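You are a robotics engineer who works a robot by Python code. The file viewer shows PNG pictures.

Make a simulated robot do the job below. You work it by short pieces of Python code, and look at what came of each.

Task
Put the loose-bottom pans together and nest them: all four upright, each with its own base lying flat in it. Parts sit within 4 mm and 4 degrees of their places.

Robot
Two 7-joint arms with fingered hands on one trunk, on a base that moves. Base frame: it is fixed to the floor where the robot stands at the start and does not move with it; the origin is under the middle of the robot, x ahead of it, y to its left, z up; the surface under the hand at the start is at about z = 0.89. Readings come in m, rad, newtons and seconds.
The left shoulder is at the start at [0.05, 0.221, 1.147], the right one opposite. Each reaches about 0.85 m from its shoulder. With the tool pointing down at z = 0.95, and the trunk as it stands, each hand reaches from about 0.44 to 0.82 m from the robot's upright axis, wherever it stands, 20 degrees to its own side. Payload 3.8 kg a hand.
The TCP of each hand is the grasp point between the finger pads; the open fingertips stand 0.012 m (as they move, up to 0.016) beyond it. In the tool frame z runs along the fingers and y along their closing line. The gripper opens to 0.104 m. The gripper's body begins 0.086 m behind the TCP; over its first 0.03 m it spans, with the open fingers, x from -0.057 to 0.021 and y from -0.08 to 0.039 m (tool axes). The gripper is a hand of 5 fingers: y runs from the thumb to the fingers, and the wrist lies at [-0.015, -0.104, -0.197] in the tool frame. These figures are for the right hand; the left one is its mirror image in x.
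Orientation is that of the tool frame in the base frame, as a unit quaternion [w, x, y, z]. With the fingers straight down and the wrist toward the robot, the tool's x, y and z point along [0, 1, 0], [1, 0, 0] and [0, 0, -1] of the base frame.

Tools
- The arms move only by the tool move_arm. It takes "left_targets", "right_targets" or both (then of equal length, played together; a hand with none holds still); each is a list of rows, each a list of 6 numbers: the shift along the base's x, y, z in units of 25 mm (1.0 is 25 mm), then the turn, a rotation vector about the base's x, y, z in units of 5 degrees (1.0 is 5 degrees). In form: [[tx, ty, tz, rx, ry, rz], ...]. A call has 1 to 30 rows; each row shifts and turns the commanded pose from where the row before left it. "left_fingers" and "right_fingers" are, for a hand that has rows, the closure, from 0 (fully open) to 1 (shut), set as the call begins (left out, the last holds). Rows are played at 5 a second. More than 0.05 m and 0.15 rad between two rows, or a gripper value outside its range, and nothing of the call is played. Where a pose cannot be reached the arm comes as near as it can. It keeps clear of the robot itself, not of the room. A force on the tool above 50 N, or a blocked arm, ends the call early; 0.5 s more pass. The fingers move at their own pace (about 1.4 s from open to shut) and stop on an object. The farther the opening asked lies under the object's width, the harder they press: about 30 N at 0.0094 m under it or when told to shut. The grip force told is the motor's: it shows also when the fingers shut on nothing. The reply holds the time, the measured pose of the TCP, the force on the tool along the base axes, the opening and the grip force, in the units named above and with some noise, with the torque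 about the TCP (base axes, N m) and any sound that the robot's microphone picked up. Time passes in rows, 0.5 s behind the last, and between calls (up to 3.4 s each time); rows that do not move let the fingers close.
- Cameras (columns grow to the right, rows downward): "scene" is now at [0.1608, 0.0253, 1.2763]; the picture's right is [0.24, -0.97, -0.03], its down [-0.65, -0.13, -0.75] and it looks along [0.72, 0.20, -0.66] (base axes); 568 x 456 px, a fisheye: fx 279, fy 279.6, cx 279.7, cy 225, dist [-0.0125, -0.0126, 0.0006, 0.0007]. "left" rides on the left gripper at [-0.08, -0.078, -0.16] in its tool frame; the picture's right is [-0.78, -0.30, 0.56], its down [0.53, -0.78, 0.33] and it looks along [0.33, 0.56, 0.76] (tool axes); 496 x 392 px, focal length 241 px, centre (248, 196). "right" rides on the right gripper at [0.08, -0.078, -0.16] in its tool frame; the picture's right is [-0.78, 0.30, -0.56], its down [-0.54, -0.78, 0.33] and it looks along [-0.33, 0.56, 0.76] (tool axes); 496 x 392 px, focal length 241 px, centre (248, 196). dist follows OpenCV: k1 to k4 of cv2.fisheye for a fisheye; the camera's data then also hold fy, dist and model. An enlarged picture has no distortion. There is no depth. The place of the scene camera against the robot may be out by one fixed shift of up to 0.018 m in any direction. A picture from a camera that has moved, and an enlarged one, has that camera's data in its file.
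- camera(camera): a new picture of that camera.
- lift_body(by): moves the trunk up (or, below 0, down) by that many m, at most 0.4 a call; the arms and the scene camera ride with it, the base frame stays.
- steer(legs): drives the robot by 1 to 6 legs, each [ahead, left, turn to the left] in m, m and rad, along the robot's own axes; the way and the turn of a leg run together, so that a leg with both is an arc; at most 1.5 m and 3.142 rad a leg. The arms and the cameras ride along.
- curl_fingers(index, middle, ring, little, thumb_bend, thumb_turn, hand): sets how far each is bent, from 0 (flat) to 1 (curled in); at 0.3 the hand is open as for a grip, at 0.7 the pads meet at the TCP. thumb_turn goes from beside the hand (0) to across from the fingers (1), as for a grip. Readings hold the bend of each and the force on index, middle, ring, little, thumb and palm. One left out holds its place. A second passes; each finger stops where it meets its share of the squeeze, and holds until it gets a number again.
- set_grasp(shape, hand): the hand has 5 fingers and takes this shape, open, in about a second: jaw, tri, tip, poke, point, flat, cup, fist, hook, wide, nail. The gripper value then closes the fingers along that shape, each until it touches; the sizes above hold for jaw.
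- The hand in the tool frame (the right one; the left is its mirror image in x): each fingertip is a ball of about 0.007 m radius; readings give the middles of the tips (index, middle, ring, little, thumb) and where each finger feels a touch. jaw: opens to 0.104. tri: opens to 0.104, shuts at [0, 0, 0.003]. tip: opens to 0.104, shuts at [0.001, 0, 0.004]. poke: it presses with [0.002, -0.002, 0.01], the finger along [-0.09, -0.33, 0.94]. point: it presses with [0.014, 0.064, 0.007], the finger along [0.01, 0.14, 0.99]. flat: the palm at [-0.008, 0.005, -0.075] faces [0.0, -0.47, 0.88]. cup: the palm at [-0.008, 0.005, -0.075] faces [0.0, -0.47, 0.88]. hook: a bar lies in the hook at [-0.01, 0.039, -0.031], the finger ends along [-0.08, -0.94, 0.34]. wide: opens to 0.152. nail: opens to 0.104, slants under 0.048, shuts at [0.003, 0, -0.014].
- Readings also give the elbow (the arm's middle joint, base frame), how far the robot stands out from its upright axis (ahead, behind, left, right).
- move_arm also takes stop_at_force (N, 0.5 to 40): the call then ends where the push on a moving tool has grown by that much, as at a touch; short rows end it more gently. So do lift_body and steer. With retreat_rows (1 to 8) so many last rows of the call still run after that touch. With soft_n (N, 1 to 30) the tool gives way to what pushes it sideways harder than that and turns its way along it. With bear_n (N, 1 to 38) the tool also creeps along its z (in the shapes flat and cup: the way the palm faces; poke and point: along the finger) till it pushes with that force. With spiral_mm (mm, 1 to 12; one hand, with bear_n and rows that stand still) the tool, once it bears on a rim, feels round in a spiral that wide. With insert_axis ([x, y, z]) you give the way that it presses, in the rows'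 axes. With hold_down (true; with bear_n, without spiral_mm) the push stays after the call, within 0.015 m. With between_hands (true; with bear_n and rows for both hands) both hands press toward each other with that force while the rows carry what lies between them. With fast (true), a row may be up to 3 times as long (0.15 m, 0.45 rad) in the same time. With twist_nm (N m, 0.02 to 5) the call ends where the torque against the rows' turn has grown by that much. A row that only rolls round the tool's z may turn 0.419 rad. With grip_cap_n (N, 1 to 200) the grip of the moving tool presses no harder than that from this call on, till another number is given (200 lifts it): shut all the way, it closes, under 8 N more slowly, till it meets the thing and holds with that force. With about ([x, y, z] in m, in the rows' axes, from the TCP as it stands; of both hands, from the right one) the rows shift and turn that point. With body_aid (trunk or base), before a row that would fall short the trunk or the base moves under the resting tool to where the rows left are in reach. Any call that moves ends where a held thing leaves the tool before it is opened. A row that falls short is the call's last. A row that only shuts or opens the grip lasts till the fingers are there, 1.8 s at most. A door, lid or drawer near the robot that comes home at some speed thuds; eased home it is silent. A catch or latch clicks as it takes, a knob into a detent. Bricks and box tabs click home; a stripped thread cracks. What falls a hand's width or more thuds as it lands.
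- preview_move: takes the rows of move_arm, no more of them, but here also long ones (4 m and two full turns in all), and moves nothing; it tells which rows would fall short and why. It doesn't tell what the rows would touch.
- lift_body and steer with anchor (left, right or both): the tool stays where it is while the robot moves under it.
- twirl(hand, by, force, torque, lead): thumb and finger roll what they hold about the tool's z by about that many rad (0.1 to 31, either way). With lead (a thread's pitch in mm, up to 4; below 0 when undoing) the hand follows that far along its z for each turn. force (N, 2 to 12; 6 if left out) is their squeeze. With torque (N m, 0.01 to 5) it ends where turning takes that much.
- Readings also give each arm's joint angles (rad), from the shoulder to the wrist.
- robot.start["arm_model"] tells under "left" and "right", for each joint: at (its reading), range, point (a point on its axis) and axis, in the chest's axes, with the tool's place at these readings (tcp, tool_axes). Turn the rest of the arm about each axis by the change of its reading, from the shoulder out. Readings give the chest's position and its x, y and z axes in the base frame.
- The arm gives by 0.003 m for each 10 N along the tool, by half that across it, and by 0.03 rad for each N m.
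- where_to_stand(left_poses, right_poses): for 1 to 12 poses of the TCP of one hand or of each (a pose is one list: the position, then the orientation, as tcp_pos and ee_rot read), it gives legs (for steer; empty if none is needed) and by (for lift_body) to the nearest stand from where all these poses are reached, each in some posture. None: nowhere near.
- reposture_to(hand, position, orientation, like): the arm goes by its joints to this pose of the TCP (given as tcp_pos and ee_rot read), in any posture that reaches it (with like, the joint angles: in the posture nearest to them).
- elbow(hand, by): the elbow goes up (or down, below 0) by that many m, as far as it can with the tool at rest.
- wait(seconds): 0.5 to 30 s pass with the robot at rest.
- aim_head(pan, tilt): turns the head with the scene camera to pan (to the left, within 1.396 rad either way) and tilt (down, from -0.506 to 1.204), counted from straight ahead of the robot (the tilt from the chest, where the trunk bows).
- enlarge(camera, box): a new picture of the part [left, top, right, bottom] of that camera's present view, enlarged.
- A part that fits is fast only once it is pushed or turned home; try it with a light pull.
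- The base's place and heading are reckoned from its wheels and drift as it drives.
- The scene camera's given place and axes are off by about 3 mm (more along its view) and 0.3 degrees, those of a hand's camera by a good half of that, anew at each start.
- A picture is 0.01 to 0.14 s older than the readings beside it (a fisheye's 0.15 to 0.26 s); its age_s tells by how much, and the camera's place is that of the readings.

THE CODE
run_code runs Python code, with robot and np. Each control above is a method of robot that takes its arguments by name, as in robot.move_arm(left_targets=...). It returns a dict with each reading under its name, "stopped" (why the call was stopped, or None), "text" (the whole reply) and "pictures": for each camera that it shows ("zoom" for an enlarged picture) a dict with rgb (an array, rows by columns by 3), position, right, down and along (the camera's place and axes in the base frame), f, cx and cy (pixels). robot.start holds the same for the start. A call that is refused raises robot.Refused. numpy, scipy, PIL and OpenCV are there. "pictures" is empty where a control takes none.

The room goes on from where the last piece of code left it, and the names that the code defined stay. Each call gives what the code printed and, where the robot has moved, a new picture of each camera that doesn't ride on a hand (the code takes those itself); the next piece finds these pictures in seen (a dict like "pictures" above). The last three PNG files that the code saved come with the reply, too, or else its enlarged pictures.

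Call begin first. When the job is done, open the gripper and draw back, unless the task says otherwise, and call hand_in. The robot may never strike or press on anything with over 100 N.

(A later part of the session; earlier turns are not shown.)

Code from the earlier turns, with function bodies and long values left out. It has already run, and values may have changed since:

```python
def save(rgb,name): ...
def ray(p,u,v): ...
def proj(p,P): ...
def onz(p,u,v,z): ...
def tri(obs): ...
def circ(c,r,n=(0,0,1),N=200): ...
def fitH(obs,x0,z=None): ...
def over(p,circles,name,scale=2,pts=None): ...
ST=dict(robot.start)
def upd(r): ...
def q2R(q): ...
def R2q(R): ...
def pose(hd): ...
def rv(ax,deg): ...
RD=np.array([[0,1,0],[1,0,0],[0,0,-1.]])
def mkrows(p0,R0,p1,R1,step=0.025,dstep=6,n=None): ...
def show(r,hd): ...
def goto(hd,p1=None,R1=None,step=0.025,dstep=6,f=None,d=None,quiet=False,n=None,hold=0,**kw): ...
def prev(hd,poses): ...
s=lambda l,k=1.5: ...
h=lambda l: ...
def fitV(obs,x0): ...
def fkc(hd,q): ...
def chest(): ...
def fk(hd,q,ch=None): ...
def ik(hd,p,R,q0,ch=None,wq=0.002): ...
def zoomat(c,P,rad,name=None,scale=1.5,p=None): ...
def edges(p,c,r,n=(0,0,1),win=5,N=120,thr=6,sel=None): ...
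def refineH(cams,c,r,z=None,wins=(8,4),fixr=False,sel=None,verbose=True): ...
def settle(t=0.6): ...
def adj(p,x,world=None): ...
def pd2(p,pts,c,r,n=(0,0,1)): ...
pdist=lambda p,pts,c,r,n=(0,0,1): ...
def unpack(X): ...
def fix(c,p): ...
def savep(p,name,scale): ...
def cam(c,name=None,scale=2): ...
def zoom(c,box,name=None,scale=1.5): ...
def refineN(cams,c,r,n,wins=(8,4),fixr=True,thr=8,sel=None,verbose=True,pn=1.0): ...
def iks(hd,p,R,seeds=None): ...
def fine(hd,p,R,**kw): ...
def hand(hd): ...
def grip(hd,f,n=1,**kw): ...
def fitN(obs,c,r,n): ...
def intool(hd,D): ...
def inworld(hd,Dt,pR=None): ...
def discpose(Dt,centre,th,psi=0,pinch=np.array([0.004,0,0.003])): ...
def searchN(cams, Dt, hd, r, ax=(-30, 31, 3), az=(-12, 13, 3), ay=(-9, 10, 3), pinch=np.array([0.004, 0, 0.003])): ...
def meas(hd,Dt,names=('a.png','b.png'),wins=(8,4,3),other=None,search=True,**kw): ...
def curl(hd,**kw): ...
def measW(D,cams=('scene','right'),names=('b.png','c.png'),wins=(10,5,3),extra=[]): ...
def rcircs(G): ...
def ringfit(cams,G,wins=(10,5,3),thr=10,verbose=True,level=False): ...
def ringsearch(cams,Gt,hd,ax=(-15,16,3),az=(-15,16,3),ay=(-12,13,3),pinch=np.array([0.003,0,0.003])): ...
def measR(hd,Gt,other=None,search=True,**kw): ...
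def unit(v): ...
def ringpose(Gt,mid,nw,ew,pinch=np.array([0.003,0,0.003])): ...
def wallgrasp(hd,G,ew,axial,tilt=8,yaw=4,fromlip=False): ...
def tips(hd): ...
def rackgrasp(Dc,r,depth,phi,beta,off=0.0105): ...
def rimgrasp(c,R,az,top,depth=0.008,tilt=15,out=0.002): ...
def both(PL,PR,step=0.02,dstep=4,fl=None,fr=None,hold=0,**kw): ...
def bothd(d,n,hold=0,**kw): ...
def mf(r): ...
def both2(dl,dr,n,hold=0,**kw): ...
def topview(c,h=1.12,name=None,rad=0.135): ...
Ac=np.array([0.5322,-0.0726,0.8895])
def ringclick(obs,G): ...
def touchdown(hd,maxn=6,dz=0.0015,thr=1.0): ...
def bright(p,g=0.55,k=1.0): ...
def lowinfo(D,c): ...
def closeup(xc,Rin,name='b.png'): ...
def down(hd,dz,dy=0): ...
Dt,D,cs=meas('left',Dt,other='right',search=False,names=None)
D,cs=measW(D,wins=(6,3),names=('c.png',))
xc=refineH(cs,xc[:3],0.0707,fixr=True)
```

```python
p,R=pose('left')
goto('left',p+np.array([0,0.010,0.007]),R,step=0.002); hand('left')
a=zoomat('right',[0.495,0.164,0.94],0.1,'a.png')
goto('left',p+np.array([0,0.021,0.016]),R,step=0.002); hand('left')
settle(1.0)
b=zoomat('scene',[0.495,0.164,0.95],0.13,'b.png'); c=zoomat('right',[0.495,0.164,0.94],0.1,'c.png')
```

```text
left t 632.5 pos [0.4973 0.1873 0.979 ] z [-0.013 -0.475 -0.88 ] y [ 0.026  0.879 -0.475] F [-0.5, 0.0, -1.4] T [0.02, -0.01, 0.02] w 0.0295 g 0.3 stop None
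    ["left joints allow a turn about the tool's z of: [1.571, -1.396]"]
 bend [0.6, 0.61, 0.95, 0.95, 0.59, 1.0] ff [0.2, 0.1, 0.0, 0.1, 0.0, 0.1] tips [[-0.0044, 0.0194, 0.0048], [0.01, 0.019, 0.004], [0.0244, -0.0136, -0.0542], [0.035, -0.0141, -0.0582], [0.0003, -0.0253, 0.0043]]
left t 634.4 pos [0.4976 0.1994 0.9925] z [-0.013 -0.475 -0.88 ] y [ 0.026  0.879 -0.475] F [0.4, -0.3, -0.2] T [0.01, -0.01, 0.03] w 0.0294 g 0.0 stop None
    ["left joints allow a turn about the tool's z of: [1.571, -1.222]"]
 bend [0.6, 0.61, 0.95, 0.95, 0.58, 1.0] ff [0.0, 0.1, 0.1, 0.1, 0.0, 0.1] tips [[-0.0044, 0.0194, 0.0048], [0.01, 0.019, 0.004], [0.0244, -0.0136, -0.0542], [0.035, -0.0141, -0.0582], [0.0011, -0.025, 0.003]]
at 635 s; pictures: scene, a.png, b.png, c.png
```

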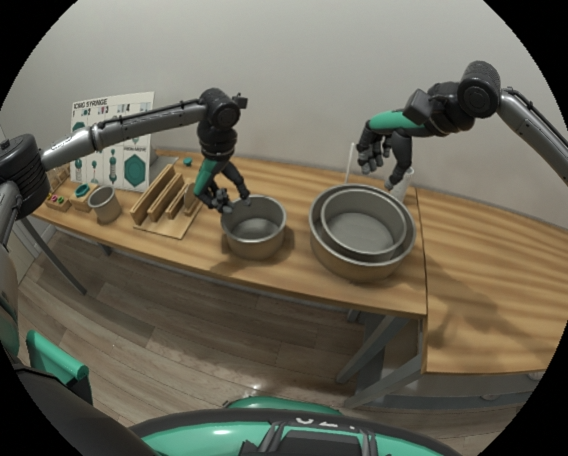

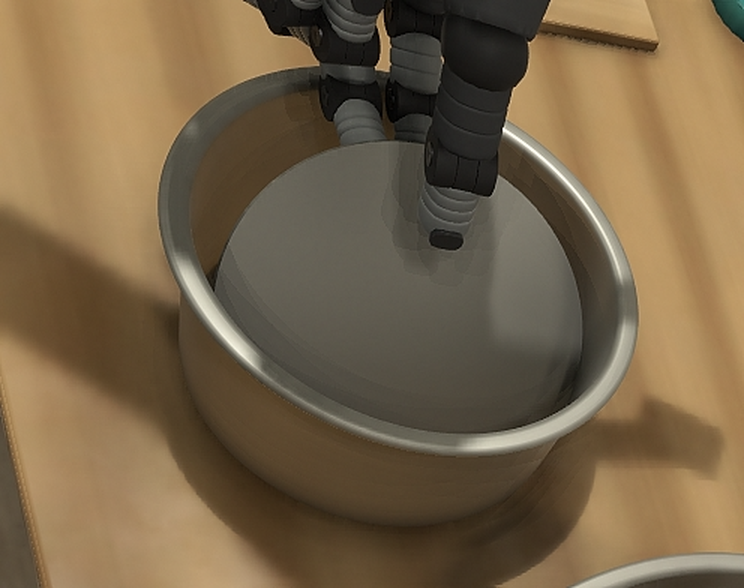

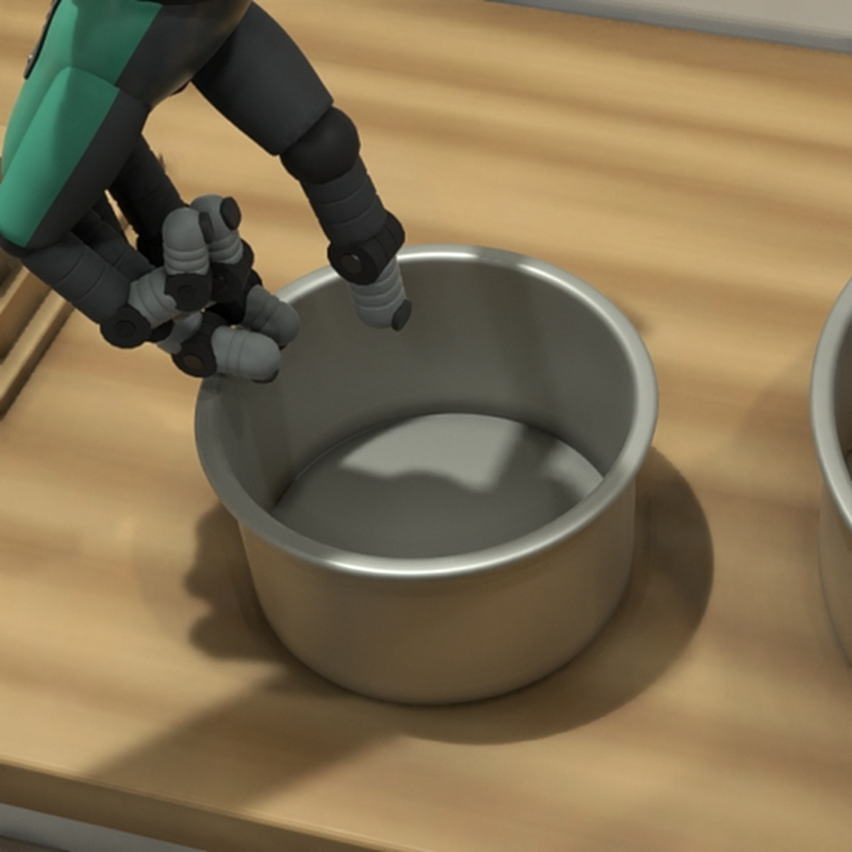

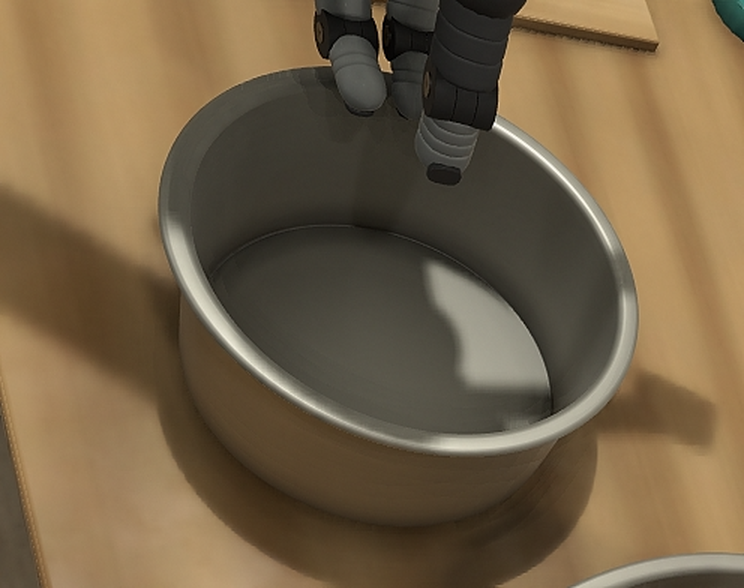

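```python
p,R=pose('left')
goto('left',p+np.array([0,0.02,0.07]),R)
goto('left',np.array([0.47,0.29,1.13]),rv('z',-45)@RD); settle(1.2)
cs=[zoomat('left',[xc[0],xc[1],0.93],0.095),zoomat('scene',[xc[0],xc[1],0.93],0.095),zoomat('right',[xc[0],xc[1],0.93],0.095)]
xc=refineH(cs,xc[:3],0.0707,fixr=True)
for c,nm in zip(cs,['a.png','b.png','c.png']): over(bright(c),[(xc[:3],xc[3]),([xc[0],xc[1],0.893],0.061)],nm,1.5)
```

```text
left t 636.5 pos [0.4964 0.2209 1.061 ] z [-0.015 -0.473 -0.881] y [ 0.027  0.881 -0.473] F [-0.5, -0.2, 0.1] T [0.03, 0.01, 0.01] w 0.0294 g 0.0 stop None
    ["left joints allow a turn about the tool's z of: [4.712, -1.396]"]
left t 641.4 pos [0.4724 0.2881 1.1303] z [ 0.007 -0.001 -1.   ] y [ 0.704 -0.71   0.006] F [0.3, 0.1, -0.5] T [-0.01, -0.02, 0.02] w 0.0294 g 0.1 stop None
    ["left joints allow a turn about the tool's z of: [2.618, -3.316]"]
[0.4957 0.1653 0.9635 0.0707] n [120, 120, 120] inl 0.82
at 643 s; pictures: scene, a.png, b.png, c.png
```

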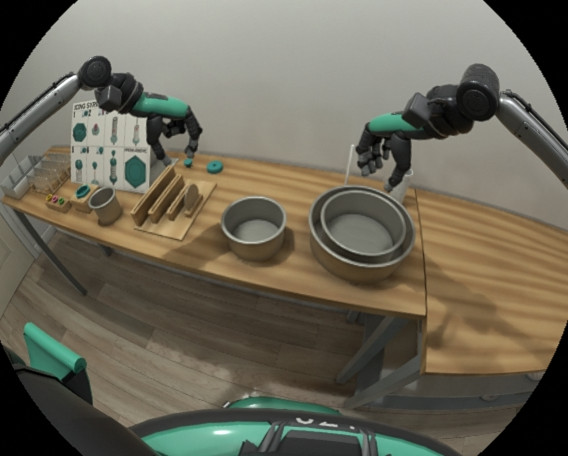

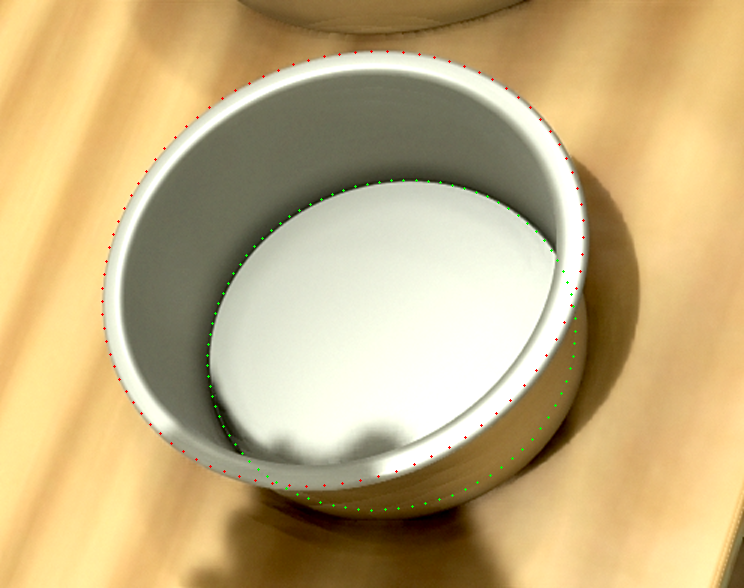

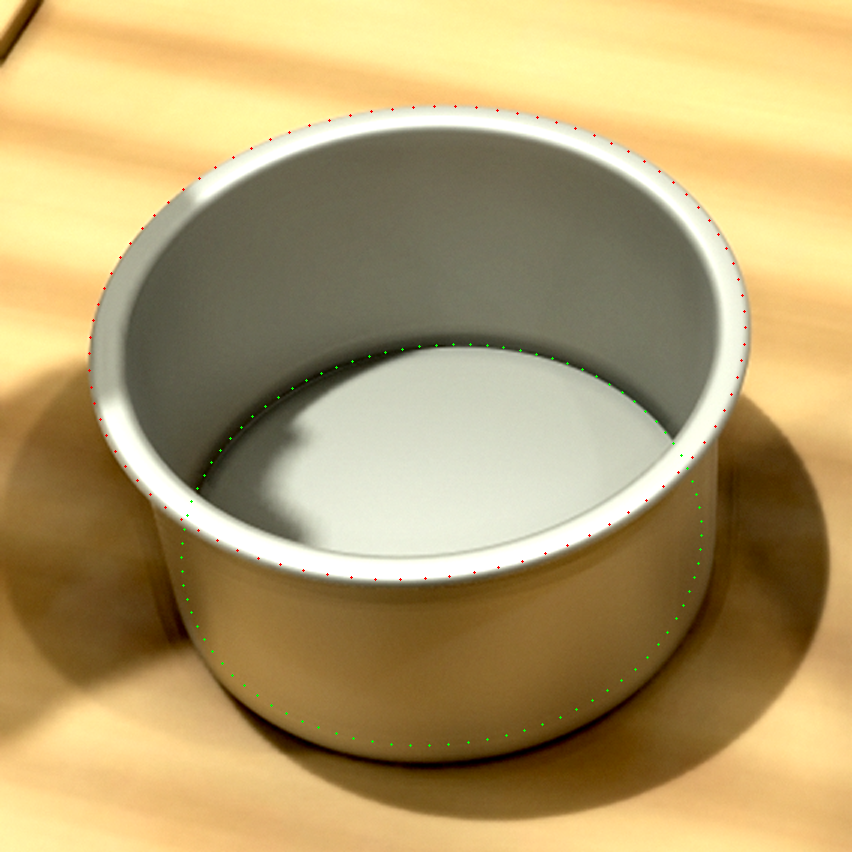

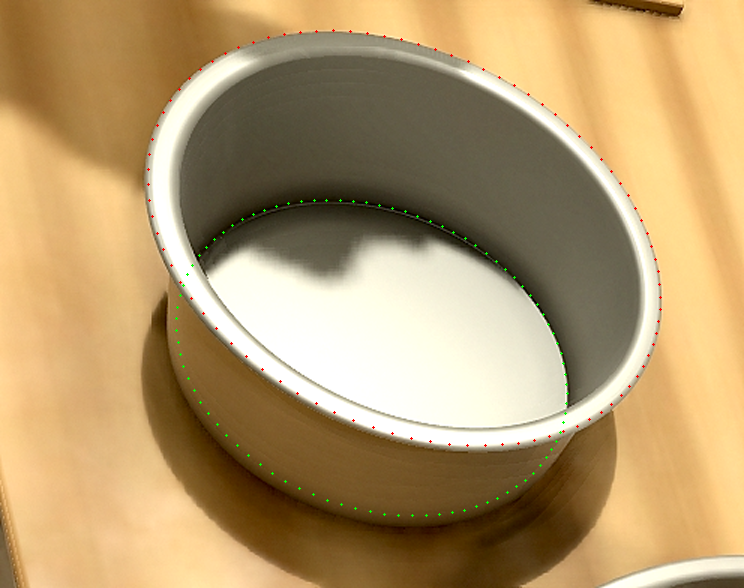

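```python
upd(robot.set_grasp(shape='tri',hand='left')); upd(robot.set_grasp(shape='tri',hand='right'))
grip('left',0.83,5); grip('right',0.83,5); hand('left'); hand('right')
Bc=np.array([0.5313,-0.0728])
for nm,c,top in [('src',xc,0.9657),('src+',xc,1.06),('dst+',Bc,1.06),('dst',Bc,0.974)]:
    print(nm); 
    prev('left',[rimgrasp(c,0.0635,77,top,depth=0.007)]); prev('right',[rimgrasp(c,0.0635,-103,top,depth=0.007)])
print({k:v for k,v in ST.items() if 'chest' in k or 'joint' in k})
```

```text
left t 647.0 pos [0.4726 0.2879 1.1302] z [ 0.004 -0.    -1.   ] y [ 0.705 -0.709  0.003] F [0.3, 0.5, 0.8] T [0.02, -0.01, -0.02] w 0.0168 g 0.1 stop None
    ['left_mean force: [0.15, -0.13, 0.02]', 'right_mean force: [0.02, -0.01, -0.16]', "left joints allow a turn about the tool's z of: [2.618, -3.316]"]
 bend [0.63, 0.63, 0.95, 0.96, 0.63, 1.0] ff [0.1, 0.0, 0.0, 0.0, 0.1, 0.1] tips [[-0.0087, 0.016, 0.0042], [0.0095, 0.016, 0.0041], [0.0252, -0.0074, -0.0557], [0.0366, -0.0078, -0.0619], [0.0002, -0.0174, 0.0031]]
right t 649.6 pos [ 0.4704 -0.0615  1.1306] z [-0.002 -0.004 -1.   ] y [ 0.739  0.674 -0.004] F [-0.4, -0.1, 0.9] T [-0.03, -0.03, 0.01] w 0.0183 g 0.0 stop None
    ['left_mean force: [0.01, -0.06, -0.04]', 'right_mean force: [-0.06, -0.12, 0.11]', "right joints allow a turn about the tool's z of: [2.967, -2.967]"]
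 bend [0.63, 0.63, 0.95, 0.96, 0.63, 1.0] ff [0.0, 0.0, 0.0, 0.1, 0.1, 0.0] tips [[0.0084, 0.0166, 0.0036], [-0.0095, 0.0162, 0.0043], [-0.0252, -0.0072, -0.055], [-0.0366, -0.0094, -0.0616], [0.0001, -0.0158, 0.0028]]
 bend [0.63, 0.63, 0.95, 0.96, 0.63, 1.0] ff [0.0, 0.0, 0.1, 0.0, 0.1, 0.1] tips [[-0.0087, 0.016, 0.0042], [0.0095, 0.016, 0.0041], [0.0252, -0.0074, -0.0557], [0.0366, -0.0078, -0.0619], [0.0002, -0.0174, 0.0031]]
 bend [0.63, 0.63, 0.95, 0.96, 0.63, 1.0] ff [0.0, 0.0, 0.0, 0.1, 0.1, 0.0] tips [[0.0084, 0.0166, 0.0036], [-0.0095, 0.0162, 0.0043], [-0.0252, -0.0072, -0.055], [-0.0366, -0.0094, -0.0616], [0.0001, -0.0158, 0.0028]]
src
3 every row is in reach
left fingertips at the last pose, as now bent (base frame): [[0.497, 0.216, 0.96], [0.515, 0.212, 0.96], [0.539, 0.245, 1.011], [0.55, 0.245, 1.017], [0.513, 0.245, 0.952]]
3 every row is in reach
right fingertips at the last pose, as now bent (base frame): [[0.475, 0.12, 0.958], [0.493, 0.116, 0.958], [0.5, 0.075, 1.009], [0.511, 0.07, 1.016], [0.477, 0.087, 0.951]]
src+
3 every row is in reach
left fingertips at the last pose, as now bent (base frame): [[0.497, 0.216, 1.054], [0.515, 0.212, 1.054], [0.539, 0.245, 1.105], [0.55, 0.245, 1.112], [0.513, 0.245, 1.047]]
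2 every row is in reach
right fingertips at the last pose, as now bent (base frame): [[0.475, 0.12, 1.053], [0.493, 0.116, 1.053], [0.5, 0.076, 1.104], [0.511, 0.07, 1.11], [0.477, 0.087, 1.045]]
dst+
4 every row is in reach
left fingertips at the last pose, as now bent (base frame): [[0.533, -0.022, 1.054], [0.551, -0.026, 1.054], [0.575, 0.007, 1.105], [0.586, 0.007, 1.112], [0.549, 0.007, 1.047]]
2 every row is in reach
right fingertips at the last pose, as now bent (base frame): [[0.511, -0.118, 1.053], [0.529, -0.122, 1.053], [0.536, -0.163, 1.104], [0.547, -0.168, 1.11], [0.513, -0.151, 1.045]]
dst
4 every row is in reach
left fingertips at the last pose, as now bent (base frame): [[0.533, -0.022, 0.968], [0.551, -0.026, 0.968], [0.575, 0.007, 1.019], [0.586, 0.007, 1.026], [0.549, 0.007, 0.961]]
2 every row is in reach
right fingertips at the last pose, as now bent (base frame): [[0.511, -0.118, 0.967], [0.529, -0.122, 0.967], [0.536, -0.163, 1.018], [0.547, -0.168, 1.024], [0.513, -0.151, 0.959]]
{'left_joint angles': [1.63, 1.367, -1.459, 1.855, 1.813, -1.08, -0.332], 'right_joint angles': [1.496, 0.836, -1.306, 1.963, 1.332, -1.173, 0.403], 'chest position': [-0.0211, 0.0008, 1.2789], 'chest axes': [[0.9995, 0.0, -0.0318], [0.0, 1.0, -0.0001], [0.0318, 0.0001, 0.9995]], "left joints allow a turn about the tool's z of": [2.618, -3.316], "right joints allow a turn about the tool's z of": [2.967, -2.967]}
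at 650 s; pictures: scene
```

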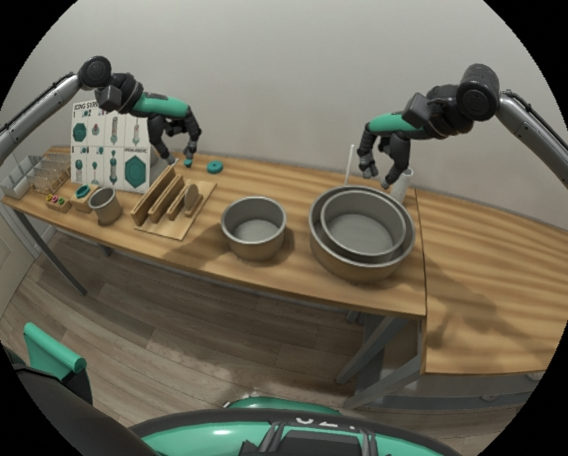

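```python
PL=rimgrasp(xc,0.0635,77,0.9657,depth=0.007); PR=rimgrasp(xc,0.0635,-103,0.9657,depth=0.007)
U=np.array([0,0,1.])
goto('left',PL[0]+U*0.15,PL[1]); goto('right',PR[0]+U*0.15,PR[1])
r=upd(robot.lift_body(by=-0.07)); show(r,'left'); show(r,'right')
both((PL[0]+U*0.03,PL[1]),(PR[0]+U*0.03,PR[1]),hold=3)
print({k:v for k,v in ST.items() if 'chest' in k or 'joint a' in k})
cs=[zoomat('left',[xc[0],xc[1],0.96],0.095),zoomat('scene',[xc[0],xc[1],0.96],0.11),zoomat('right',[xc[0],xc[1],0.96],0.095)]
x2=refineH(cs,xc[:3],0.0707,fixr=True)
for c,nm in zip(cs,['a.png','b.png','c.png']): over(c,[(x2[:3],x2[3])],nm,1.5)
```

```text
left t 652.3 pos [0.51   0.2302 1.1082] z [-0.057 -0.253 -0.966] y [-0.219 -0.941  0.259] F [0.2, -0.1, -0.5] T [0.02, 0.0, 0.04] w 0.0169 g 0.0 stop None
    ["left joints allow a turn about the tool's z of: [0.698, -4.538]"]
right t 654.4 pos [0.4825 0.1008 1.1095] z [ 0.055  0.253 -0.966] y [0.219 0.941 0.259] F [0.1, 0.2, 0.4] T [-0.02, -0.06, -0.02] w 0.0183 g 0.2 stop None
    ["right joints allow a turn about the tool's z of: [3.491, -1.745]"]
left t 655.9 pos [0.5097 0.2307 1.0389] z [-0.056 -0.251 -0.966] y [-0.217 -0.942  0.257] F [-0.5, 0.1, -1.0] T [0.0, -0.03, 0.0] w 0.0169 g 0.0 stop None
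right t 655.9 pos [0.4791 0.1008 1.0403] z [ 0.057  0.255 -0.965] y [0.219 0.94  0.261] F [-0.7, -1.0, -0.7] T [0.02, -0.01, 0.01] w 0.0183 g 0.0 stop None
left t 657.1 pos [0.5116 0.23   0.9904] z [-0.056 -0.251 -0.966] y [-0.217 -0.942  0.257] F [0.2, 0.8, -0.3] T [0.02, 0.03, 0.01] w 0.0169 g 0.0 stop None
    ['left_mean force: [0.61, -0.11, -0.21]', 'right_mean force: [0.27, -0.24, -0.39]', "left joints allow a turn about the tool's z of: [1.396, -4.363]", "right joints allow a turn about the tool's z of: [1.92, -2.443]"]
right [0.4807 0.1034 0.9849] [-0.3, 0.5, 0.4] [0.01, 0.0, 0.03] 0.0183 0.1
{'left_joint angles': [1.021, 0.688, -0.555, 1.173, 1.824, -1.808, -1.408], 'right_joint angles': [1.025, 0.354, -0.951, 1.66, 1.279, -1.068, -0.358], 'chest position': [-0.0054, -0.0005, 1.2062], 'chest axes': [[0.9963, 0.0, -0.0854], [0.0, 1.0, -0.0001], [0.0854, 0.0001, 0.9963]]}
[0.4948 0.164  0.9645 0.0707] n [72, 109, 59] inl 0.61
at 657 s; pictures: scene, a.png, b.png, c.png
```

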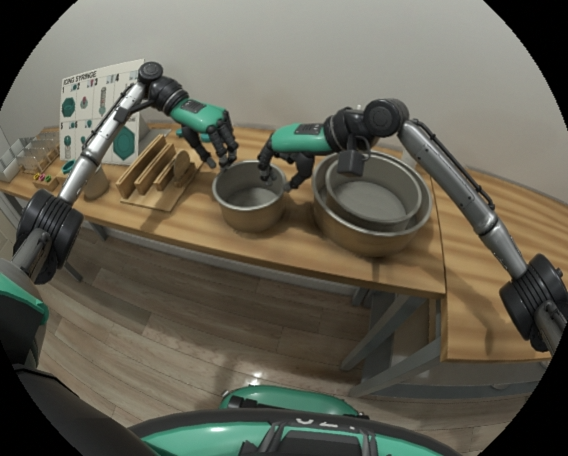

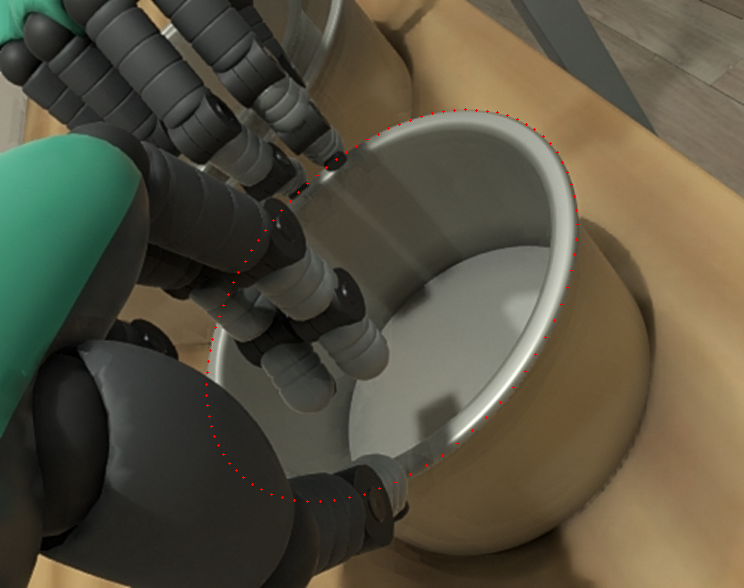

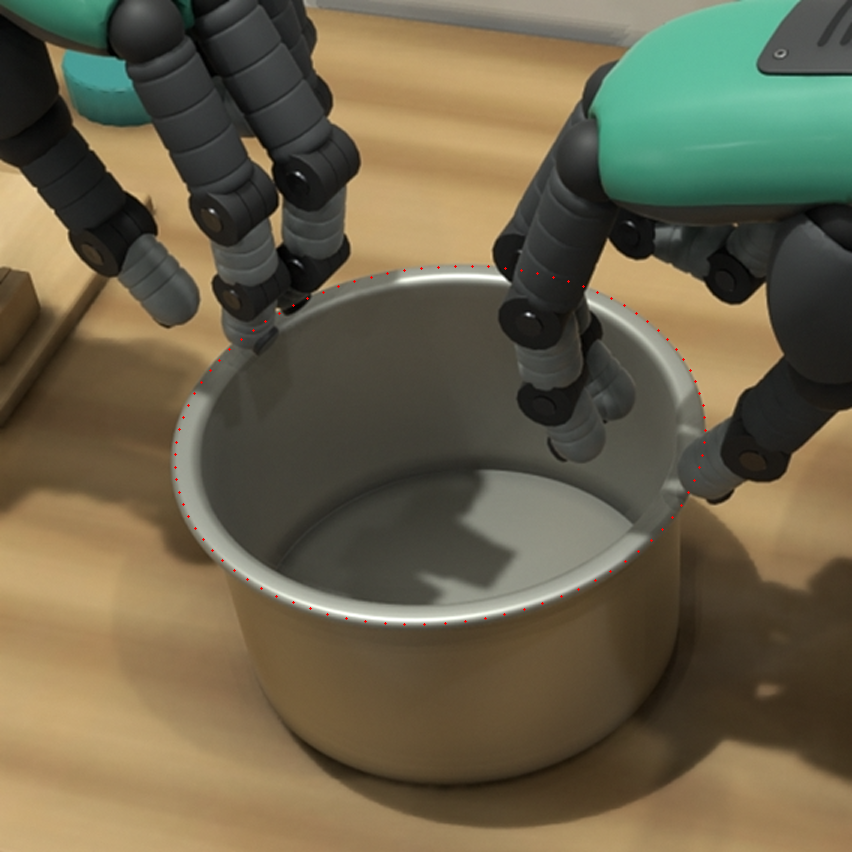

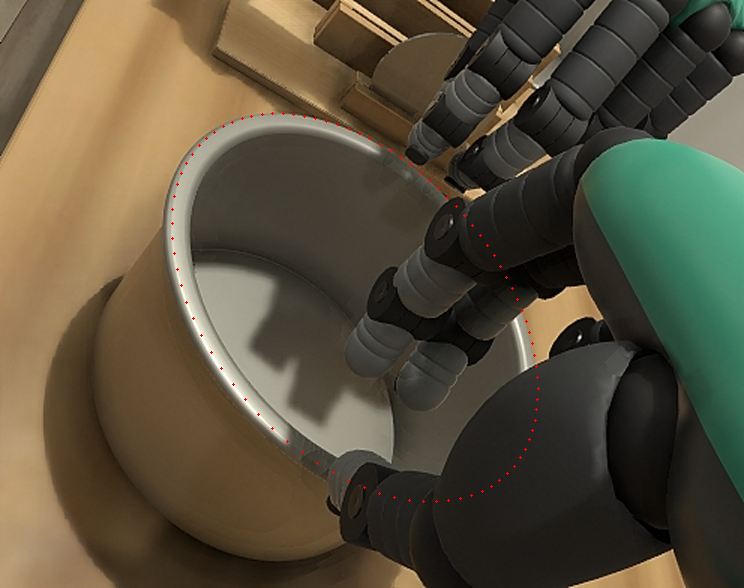

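```python
xc=np.r_[0.4952,0.1646,0.9645,0.0707]
PL=rimgrasp(xc,0.0635,77,0.9657,depth=0.007); PR=rimgrasp(xc,0.0635,-103,0.9657,depth=0.007)
both((PL[0]+U*0.022,PL[1]),(PR[0]+U*0.022,PR[1]),hold=3)
both(PL,PR,step=0.004,hold=3); print(PL[0],PR[0]); hand('left'); hand('right')
both(PL,PR,step=0.004,hold=2)
b=zoomat('scene',[xc[0],xc[1],0.96],0.11,'a.png')
r=upd(robot.move_arm(left_targets=[[0]*6]*8,right_targets=[[0]*6]*8,left_fingers=1.0,right_fingers=1.0,grip_cap_n=15)); show(r,'left'); show(r,'right'); hand('left'); hand('right')
b=zoomat('scene',[xc[0],xc[1],0.96],0.11,'b.png')
```

```text
left t 658.0 pos [0.5108 0.2273 0.9803] z [-0.056 -0.251 -0.966] y [-0.217 -0.942  0.257] F [0.4, -0.4, -0.2] T [0.02, 0.01, 0.0] w 0.0169 g 0.0 stop None
    ['left_mean force: [-0.19, -0.11, -0.15]', 'right_mean force: [-0.04, 0.16, -0.15]', "left joints allow a turn about the tool's z of: [1.396, -4.363]", "right joints allow a turn about the tool's z of: [3.142, -2.443]"]
right [0.4808 0.0999 0.983 ] [-0.1, -0.8, -0.8] [0.03, -0.04, 0.0] 0.0183 0.1
left t 660.1 pos [0.5109 0.2268 0.9564] z [-0.058 -0.251 -0.966] y [-0.217 -0.942  0.258] F [-0.2, -0.1, -0.3] T [0.04, 0.02, -0.03] w 0.0169 g 0.0 stop None
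    ['left_mean force: [-0.1, -0.21, -0.11]', 'right_mean force: [0.0, -0.36, -0.02]', "left joints allow a turn about the tool's z of: [1.396, -4.363]", "right joints allow a turn about the tool's z of: [2.094, -2.443]"]
right [0.4801 0.0995 0.9583] [0.1, 0.4, -0.2] [0.01, 0.03, 0.03] 0.0183 0.1
[0.5099 0.2284 0.9587] [0.4805 0.1008 0.9587]
 bend [0.63, 0.63, 0.95, 0.96, 0.63, 1.0] ff [0.1, 0.0, 0.1, 0.0, 0.1, 0.0] tips [[-0.0087, 0.016, 0.0042], [0.0095, 0.016, 0.0041], [0.0252, -0.0074, -0.0557], [0.0366, -0.0078, -0.0619], [0.0002, -0.0174, 0.0031]]
 bend [0.63, 0.63, 0.95, 0.96, 0.63, 1.0] ff [0.0, 0.0, 0.0, 0.1, 0.0, 0.1] tips [[0.0084, 0.0166, 0.0036], [-0.0095, 0.0162, 0.0043], [-0.0252, -0.0072, -0.055], [-0.0366, -0.0094, -0.0616], [0.0001, -0.0158, 0.0028]]
left t 660.8 pos [0.508  0.2298 0.9587] z [-0.058 -0.251 -0.966] y [-0.217 -0.942  0.258] F [-0.4, 0.1, -1.2] T [0.04, -0.01, 0.04] w 0.0169 g 0.1 stop None
    ['left_mean force: [-0.18, 0.1, -0.06]', 'right_mean force: [-0.07, 0.32, 0.24]', "left joints allow a turn about the tool's z of: [1.396, -4.363]", "right joints allow a turn about the tool's z of: [2.094, -2.443]"]
right [0.481  0.1016 0.9566] [-0.6, 0.6, -0.2] [-0.01, -0.01, 0.0] 0.0183 0.0
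left t 663.6 pos [0.5077 0.2301 0.9587] z [-0.059 -0.253 -0.966] y [-0.217 -0.941  0.259] F [-0.9, -2.3, -0.7] T [-0.04, 0.02, 0.01] w 0.0 g 15.1 stop None
    ['left_mean force: [-0.25, -1.7, 0.01]', 'left_touch: [[-0.0089, 0.0015, 0.0029], [0.0091, 0.0026, 0.0017], -, -, [-0.0004, -0.0023, 0.0008]]', 'right_mean force: [0.25, 1.49, 0.14]', 'right_touch: [[0.009, 0.0018, 0.0035], [-0.0074, 0.0013, 0.0037], -, -, [0.0003, -0.0018, 0.0023]]', "left joints allow a turn about the tool's z of: [1.396, -4.363]", "right joints allow a turn about the tool's z of: [2.094, -2.443]"]
right t 663.6 pos [0.4812 0.1019 0.9563] z [ 0.063  0.256 -0.965] y [0.218 0.94  0.264] F [0.3, 1.7, -0.7] T [0.03, -0.01, 0.02] w 0.0 g 14.9 stop None
    ['left_mean force: [-0.25, -1.7, 0.01]', 'left_touch: [[-0.0089, 0.0015, 0.0029], [0.0091, 0.0026, 0.0017], -, -, [-0.0004, -0.0023, 0.0008]]', 'right_mean force: [0.25, 1.49, 0.14]', 'right_touch: [[0.009, 0.0018, 0.0035], [-0.0074, 0.0013, 0.0037], -, -, [0.0003, -0.0018, 0.0023]]', "left joints allow a turn about the tool's z of: [1.396, -4.363]", "right joints allow a turn about the tool's z of: [2.094, -2.443]"]
 bend [0.69, 0.7, 1.0, 1.0, 0.7, 1.0] ff [7.5, 6.8, 0.0, 0.0, 12.8, 0.0] tips [[-0.0083, 0.007, 0.0043], [0.0084, 0.0072, 0.003], [0.0248, -0.0042, -0.0666], [0.0372, -0.0052, -0.0714], [0.0007, -0.0064, 0.0026]]
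 bend [0.7, 0.7, 1.0, 1.0, 0.69, 1.0] ff [6.2, 7.4, 0.0, 0.0, 12.2, 0.0] tips [[0.0077, 0.0063, 0.004], [-0.0071, 0.0065, 0.0042], [-0.0249, -0.0051, -0.0656], [-0.0371, -0.0049, -0.0715], [-0.0006, -0.0071, 0.0019]]
at 664 s; pictures: scene, a.png, b.png
```

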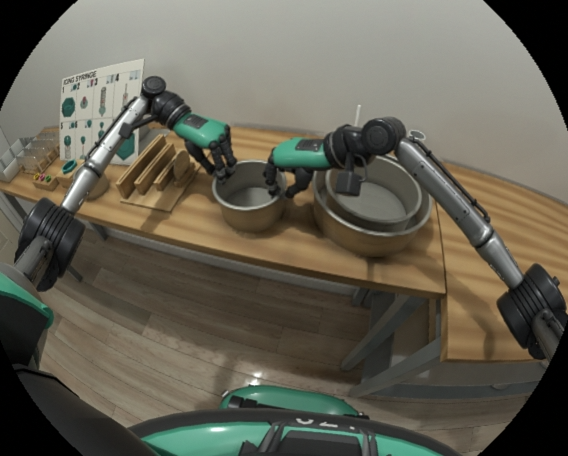

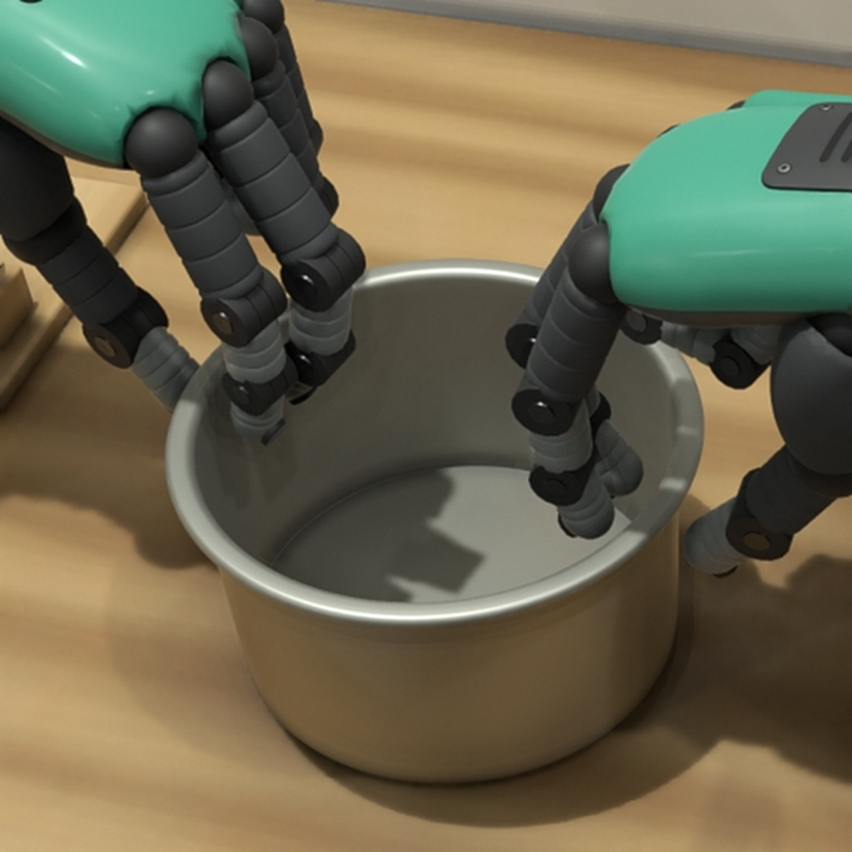

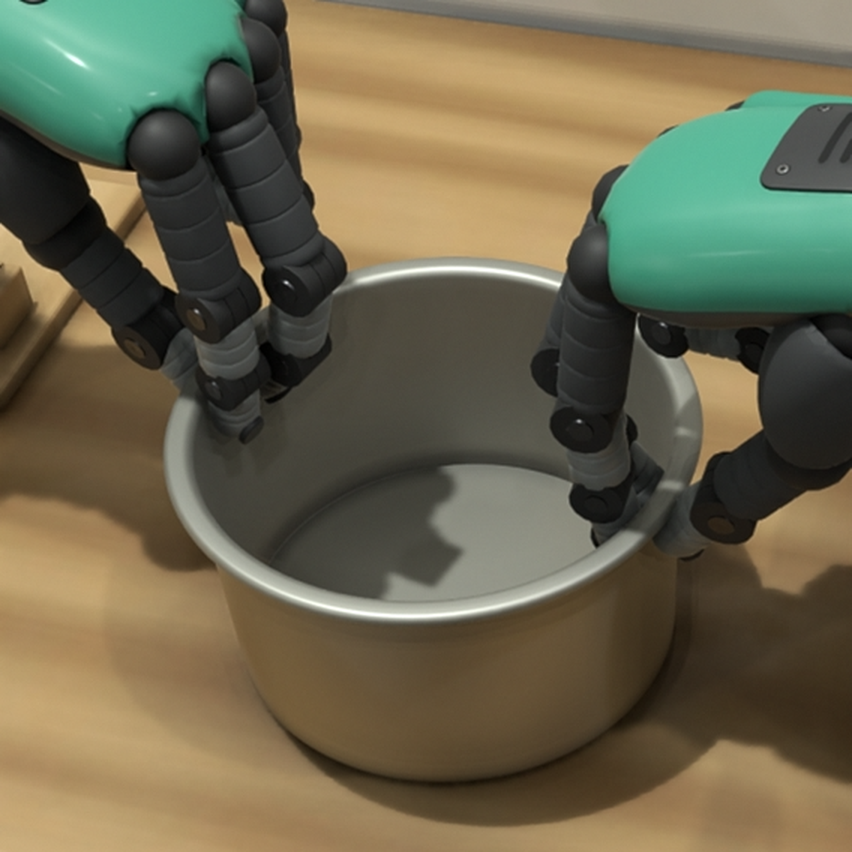

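```python
mid0=(pose('left')[0]+pose('right')[0])/2; print(mid0)
bothd([0,0,0.02],5,hold=3); hand('left'); hand('right')
bothd([0,0,0.085],10,hold=2)
settle(0.6)
mid=(pose('left')[0]+pose('right')[0])/2; c=xc[:3]+mid-mid0
cs=[zoomat('left',c,0.095),zoomat('scene',c-U*0.03,0.11),zoomat('right',c,0.095)]
G=refineN(cs,c,0.0707,np.array([0,0,1.]),wins=(8,4,3),fixr=True); print(c,G)
for cc,nm in zip(cs,['a.png','b.png','c.png']): over(cc,[G],nm,1.5)
```

```text
[0.4945 0.166  0.9575]
left t 665.3 pos [0.5081 0.2292 0.9793] z [-0.059 -0.253 -0.966] y [-0.217 -0.941  0.259] F [-1.0, -1.2, -1.0] T [-0.01, 0.0, 0.02] w 0.0006 g 14.9 stop None
    ['left_mean force: [-0.12, -1.72, -0.8]', 'left_touch: [[-0.0092, 0.0014, 0.0035], [0.0089, 0.0016, 0.0021], -, -, [-0.0007, -0.0021, 0.0019]]', 'right_mean force: [-0.02, 1.54, -0.99]', 'right_touch: [[0.0091, 0.002, 0.0032], [-0.0084, 0.0025, 0.0028], -, -, [0.0, -0.0023, 0.0021]]', "left joints allow a turn about the tool's z of: [1.396, -4.363]", "right joints allow a turn about the tool's z of: [3.316, -2.443]"]
right [0.4828 0.1032 0.9788] [0.0, 1.6, -1.6] [0.0, -0.01, 0.01] 0.0 15.0
 bend [0.69, 0.7, 1.0, 1.0, 0.69, 1.0] ff [7.5, 6.1, 0.0, 0.0, 12.9, 0.0] tips [[-0.0079, 0.0054, 0.0038], [0.0093, 0.0065, 0.0033], [0.0245, -0.0035, -0.0649], [0.0372, -0.0052, -0.0714], [0.0007, -0.0064, 0.0026]]
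 bend [0.7, 0.7, 1.0, 1.0, 0.69, 1.0] ff [6.0, 7.5, 0.0, 0.1, 12.9, 0.1] tips [[0.0077, 0.0063, 0.004], [-0.0071, 0.0065, 0.0042], [-0.0249, -0.0051, -0.0656], [-0.0371, -0.0049, -0.0715], [-0.0006, -0.0071, 0.0019]]
left t 667.8 pos [0.5071 0.2297 1.0637] z [-0.059 -0.253 -0.966] y [-0.217 -0.941  0.259] F [-0.2, -3.8, -1.4] T [0.01, 0.03, -0.01] w 0.0 g 14.8 stop None
    ['left_mean force: [-0.49, -2.49, -0.71]', 'left_touch: [[-0.0097, 0.0019, 0.003], [0.0087, 0.001, 0.0019], -, -, [-0.0004, -0.0016, 0.0023]]', 'right_mean force: [0.43, 2.76, -0.75]', 'right_touch: [[0.0097, 0.0014, 0.0038], [-0.0063, 0.0014, 0.0031], -, -, [-0.0006, -0.0015, 0.0027]]', "left joints allow a turn about the tool's z of: [0.698, -4.538]", "right joints allow a turn about the tool's z of: [3.316, -1.92]"]
right [0.4807 0.1018 1.0637] [1.8, 2.1, -1.2] [0.03, -0.03, -0.02] 0.0 15.3
[0.4946 0.1646 1.0702 0.0707] [-0.0118 -0.0007  0.9999] n [55, 81, 56] inl 0.47
[0.4947 0.1645 1.0709] (array([0.4946, 0.1646, 1.0702]), np.float64(0.0707003483454537), array([-0.0118, -0.0007,  0.9999]))
at 668 s; pictures: scene, a.png, b.png, c.png
```

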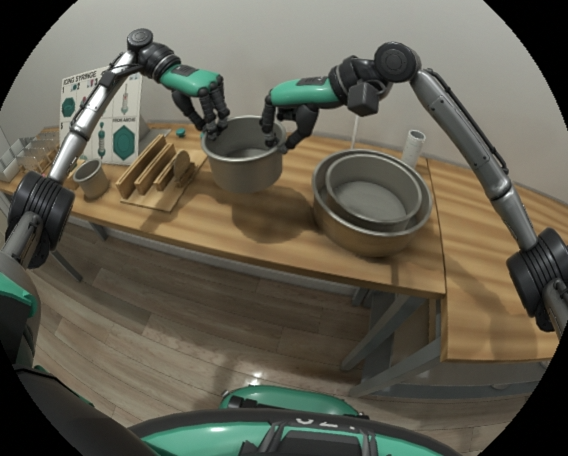

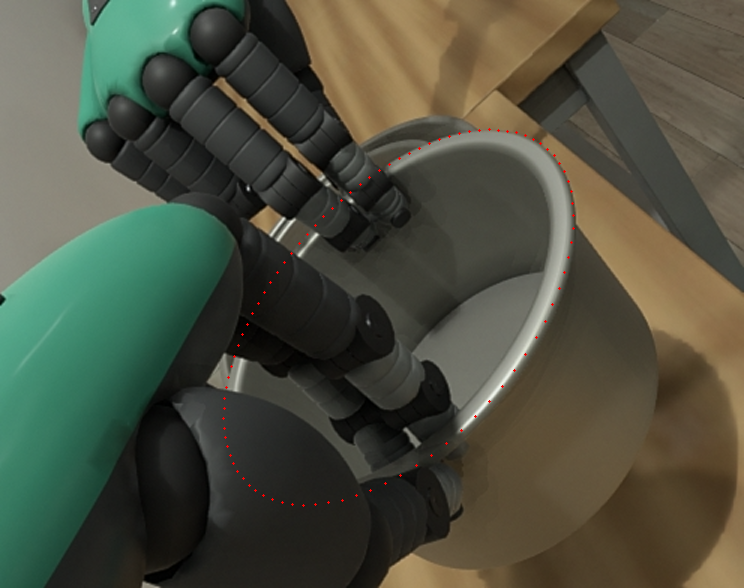

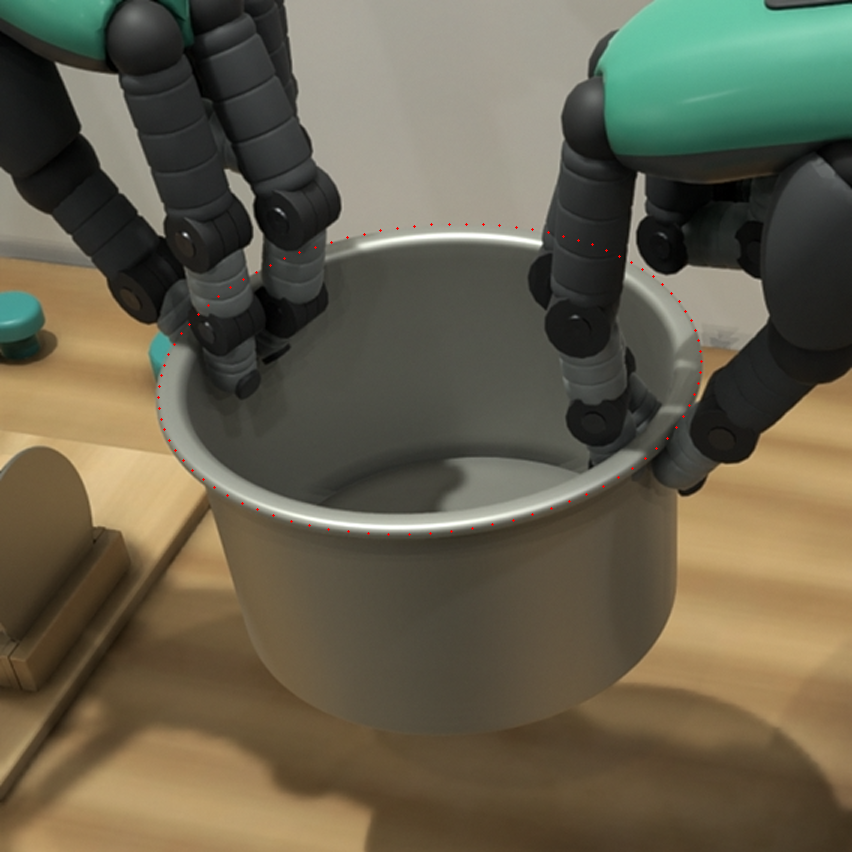

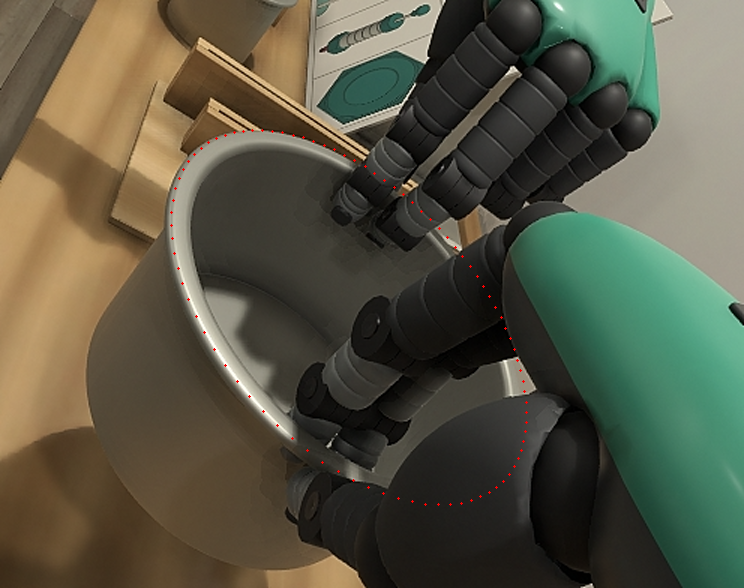

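```python
offC=G[0]-mid
d=np.r_[Bc-G[0][:2],0]
print(robot.preview_move(left_targets=[list(np.r_[d/0.025/4,0,0,0])]*4+[[0,0,-3.8,0,0,0]],right_targets=[list(np.r_[d/0.025/4,0,0,0])]*4+[[0,0,-3.8,0,0,0]])['text'])
bothd(d,24,hold=3)
mid=(pose('left')[0]+pose('right')[0])/2; print(mid+offC)
b=zoomat('scene',[Bc[0],Bc[1],1.0],0.15,'a.png')
if np.linalg.norm((mid+offC)[:2]-Bc)<0.006:
    bothd([0,0,-0.08],16,hold=3,stop_at_force=8)
    mid=(pose('left')[0]+pose('right')[0])/2; c=mid+offC; print(c)
    cs=[zoomat('left',c,0.125),zoomat('scene',c,0.125),zoomat('right',c,0.125)]
    xC=refineH(cs,c,0.0707,fixr=True); xB=refineH(cs,np.r_[Bc,0.9686],0.0961,fixr=True); xA=refineH(cs,np.r_[Ac[:2],0.9648],0.1215,fixr=True)
    for cc,nm in zip(cs,['a.png','b.png','c.png']): over(cc,[(x[:3],x[3]) for x in (xA,xB,xC)],nm,1.5)
```

```text
every row is in reach
left fingertips at the last pose, as now bent (base frame): [[0.535, -0.012, 0.968], [0.551, -0.016, 0.968], [0.573, 0.007, 1.031], [0.586, 0.007, 1.037], [0.546, -0.002, 0.966]]
right fingertips at the last pose, as now bent (base frame): [[0.51, -0.127, 0.966], [0.526, -0.132, 0.966], [0.538, -0.162, 1.03], [0.549, -0.167, 1.036], [0.516, -0.142, 0.965]]
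left t 673.9 pos [ 0.5417 -0.0087  1.0655] z [-0.058 -0.251 -0.966] y [-0.217 -0.942  0.258] F [0.4, -0.9, -1.3] T [0.03, -0.01, -0.01] w 0.0 g 15.3 stop None
    ['left_mean force: [0.18, -0.37, -0.94]', 'left_touch: [[-0.0091, 0.0019, 0.0033], [0.0104, 0.0013, 0.0013], -, -, [-0.0007, -0.0023, 0.0026]]', 'right_mean force: [-0.46, -0.09, -0.86]', 'right_touch: [[0.0108, 0.0012, 0.0036], [-0.0069, 0.001, 0.003], -, -, [0.0019, -0.0031, 0.0012]]', "left joints allow a turn about the tool's z of: [0.524, -3.665]", "right joints allow a turn about the tool's z of: [3.84, -2.269]"]
right [ 0.5178 -0.1363  1.0632] [-0.5, 0.0, -1.3] [0.0, 0.0, 0.03] 0.0 14.5
[ 0.5304 -0.0738  1.0707]
left t 678.0 pos [ 0.5419 -0.0089  0.9842] z [-0.059 -0.253 -0.966] y [-0.217 -0.941  0.259] F [0.2, -2.1, -0.4] T [-0.05, -0.02, 0.01] w 0.0 g 14.8 stop None
    ['left_mean force: [0.29, -1.34, -1.41]', 'left_touch: [[-0.0089, 0.0024, 0.0042], [0.01, 0.001, 0.0014], -, -, [-0.0002, -0.0033, 0.0016]]', 'right_mean force: [-0.09, 1.42, -0.94]', 'right_touch: [[0.0116, 0.0005, 0.0025], [-0.0077, 0.0004, 0.0036], -, -, [0.0009, -0.0024, 0.0017]]', "left joints allow a turn about the tool's z of: [0.524, -3.84]", "right joints allow a turn about the tool's z of: [3.491, -2.269]"]
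right [ 0.5178 -0.1357  0.984 ] [0.4, 1.5, -1.3] [-0.01, 0.0, 0.03] 0.0 15.8
[ 0.5305 -0.0736  0.9904]
[ 0.5309 -0.072   0.99    0.0707] n [60, 93, 61] inl 0.54
[ 0.5338 -0.0724  0.9678  0.0961] n [69, 101, 66] inl 0.62
[ 0.5332 -0.0723  0.964   0.1215] n [72, 93, 69] inl 0.55
at 678 s; pictures: scene, a.png, b.png, c.png
```

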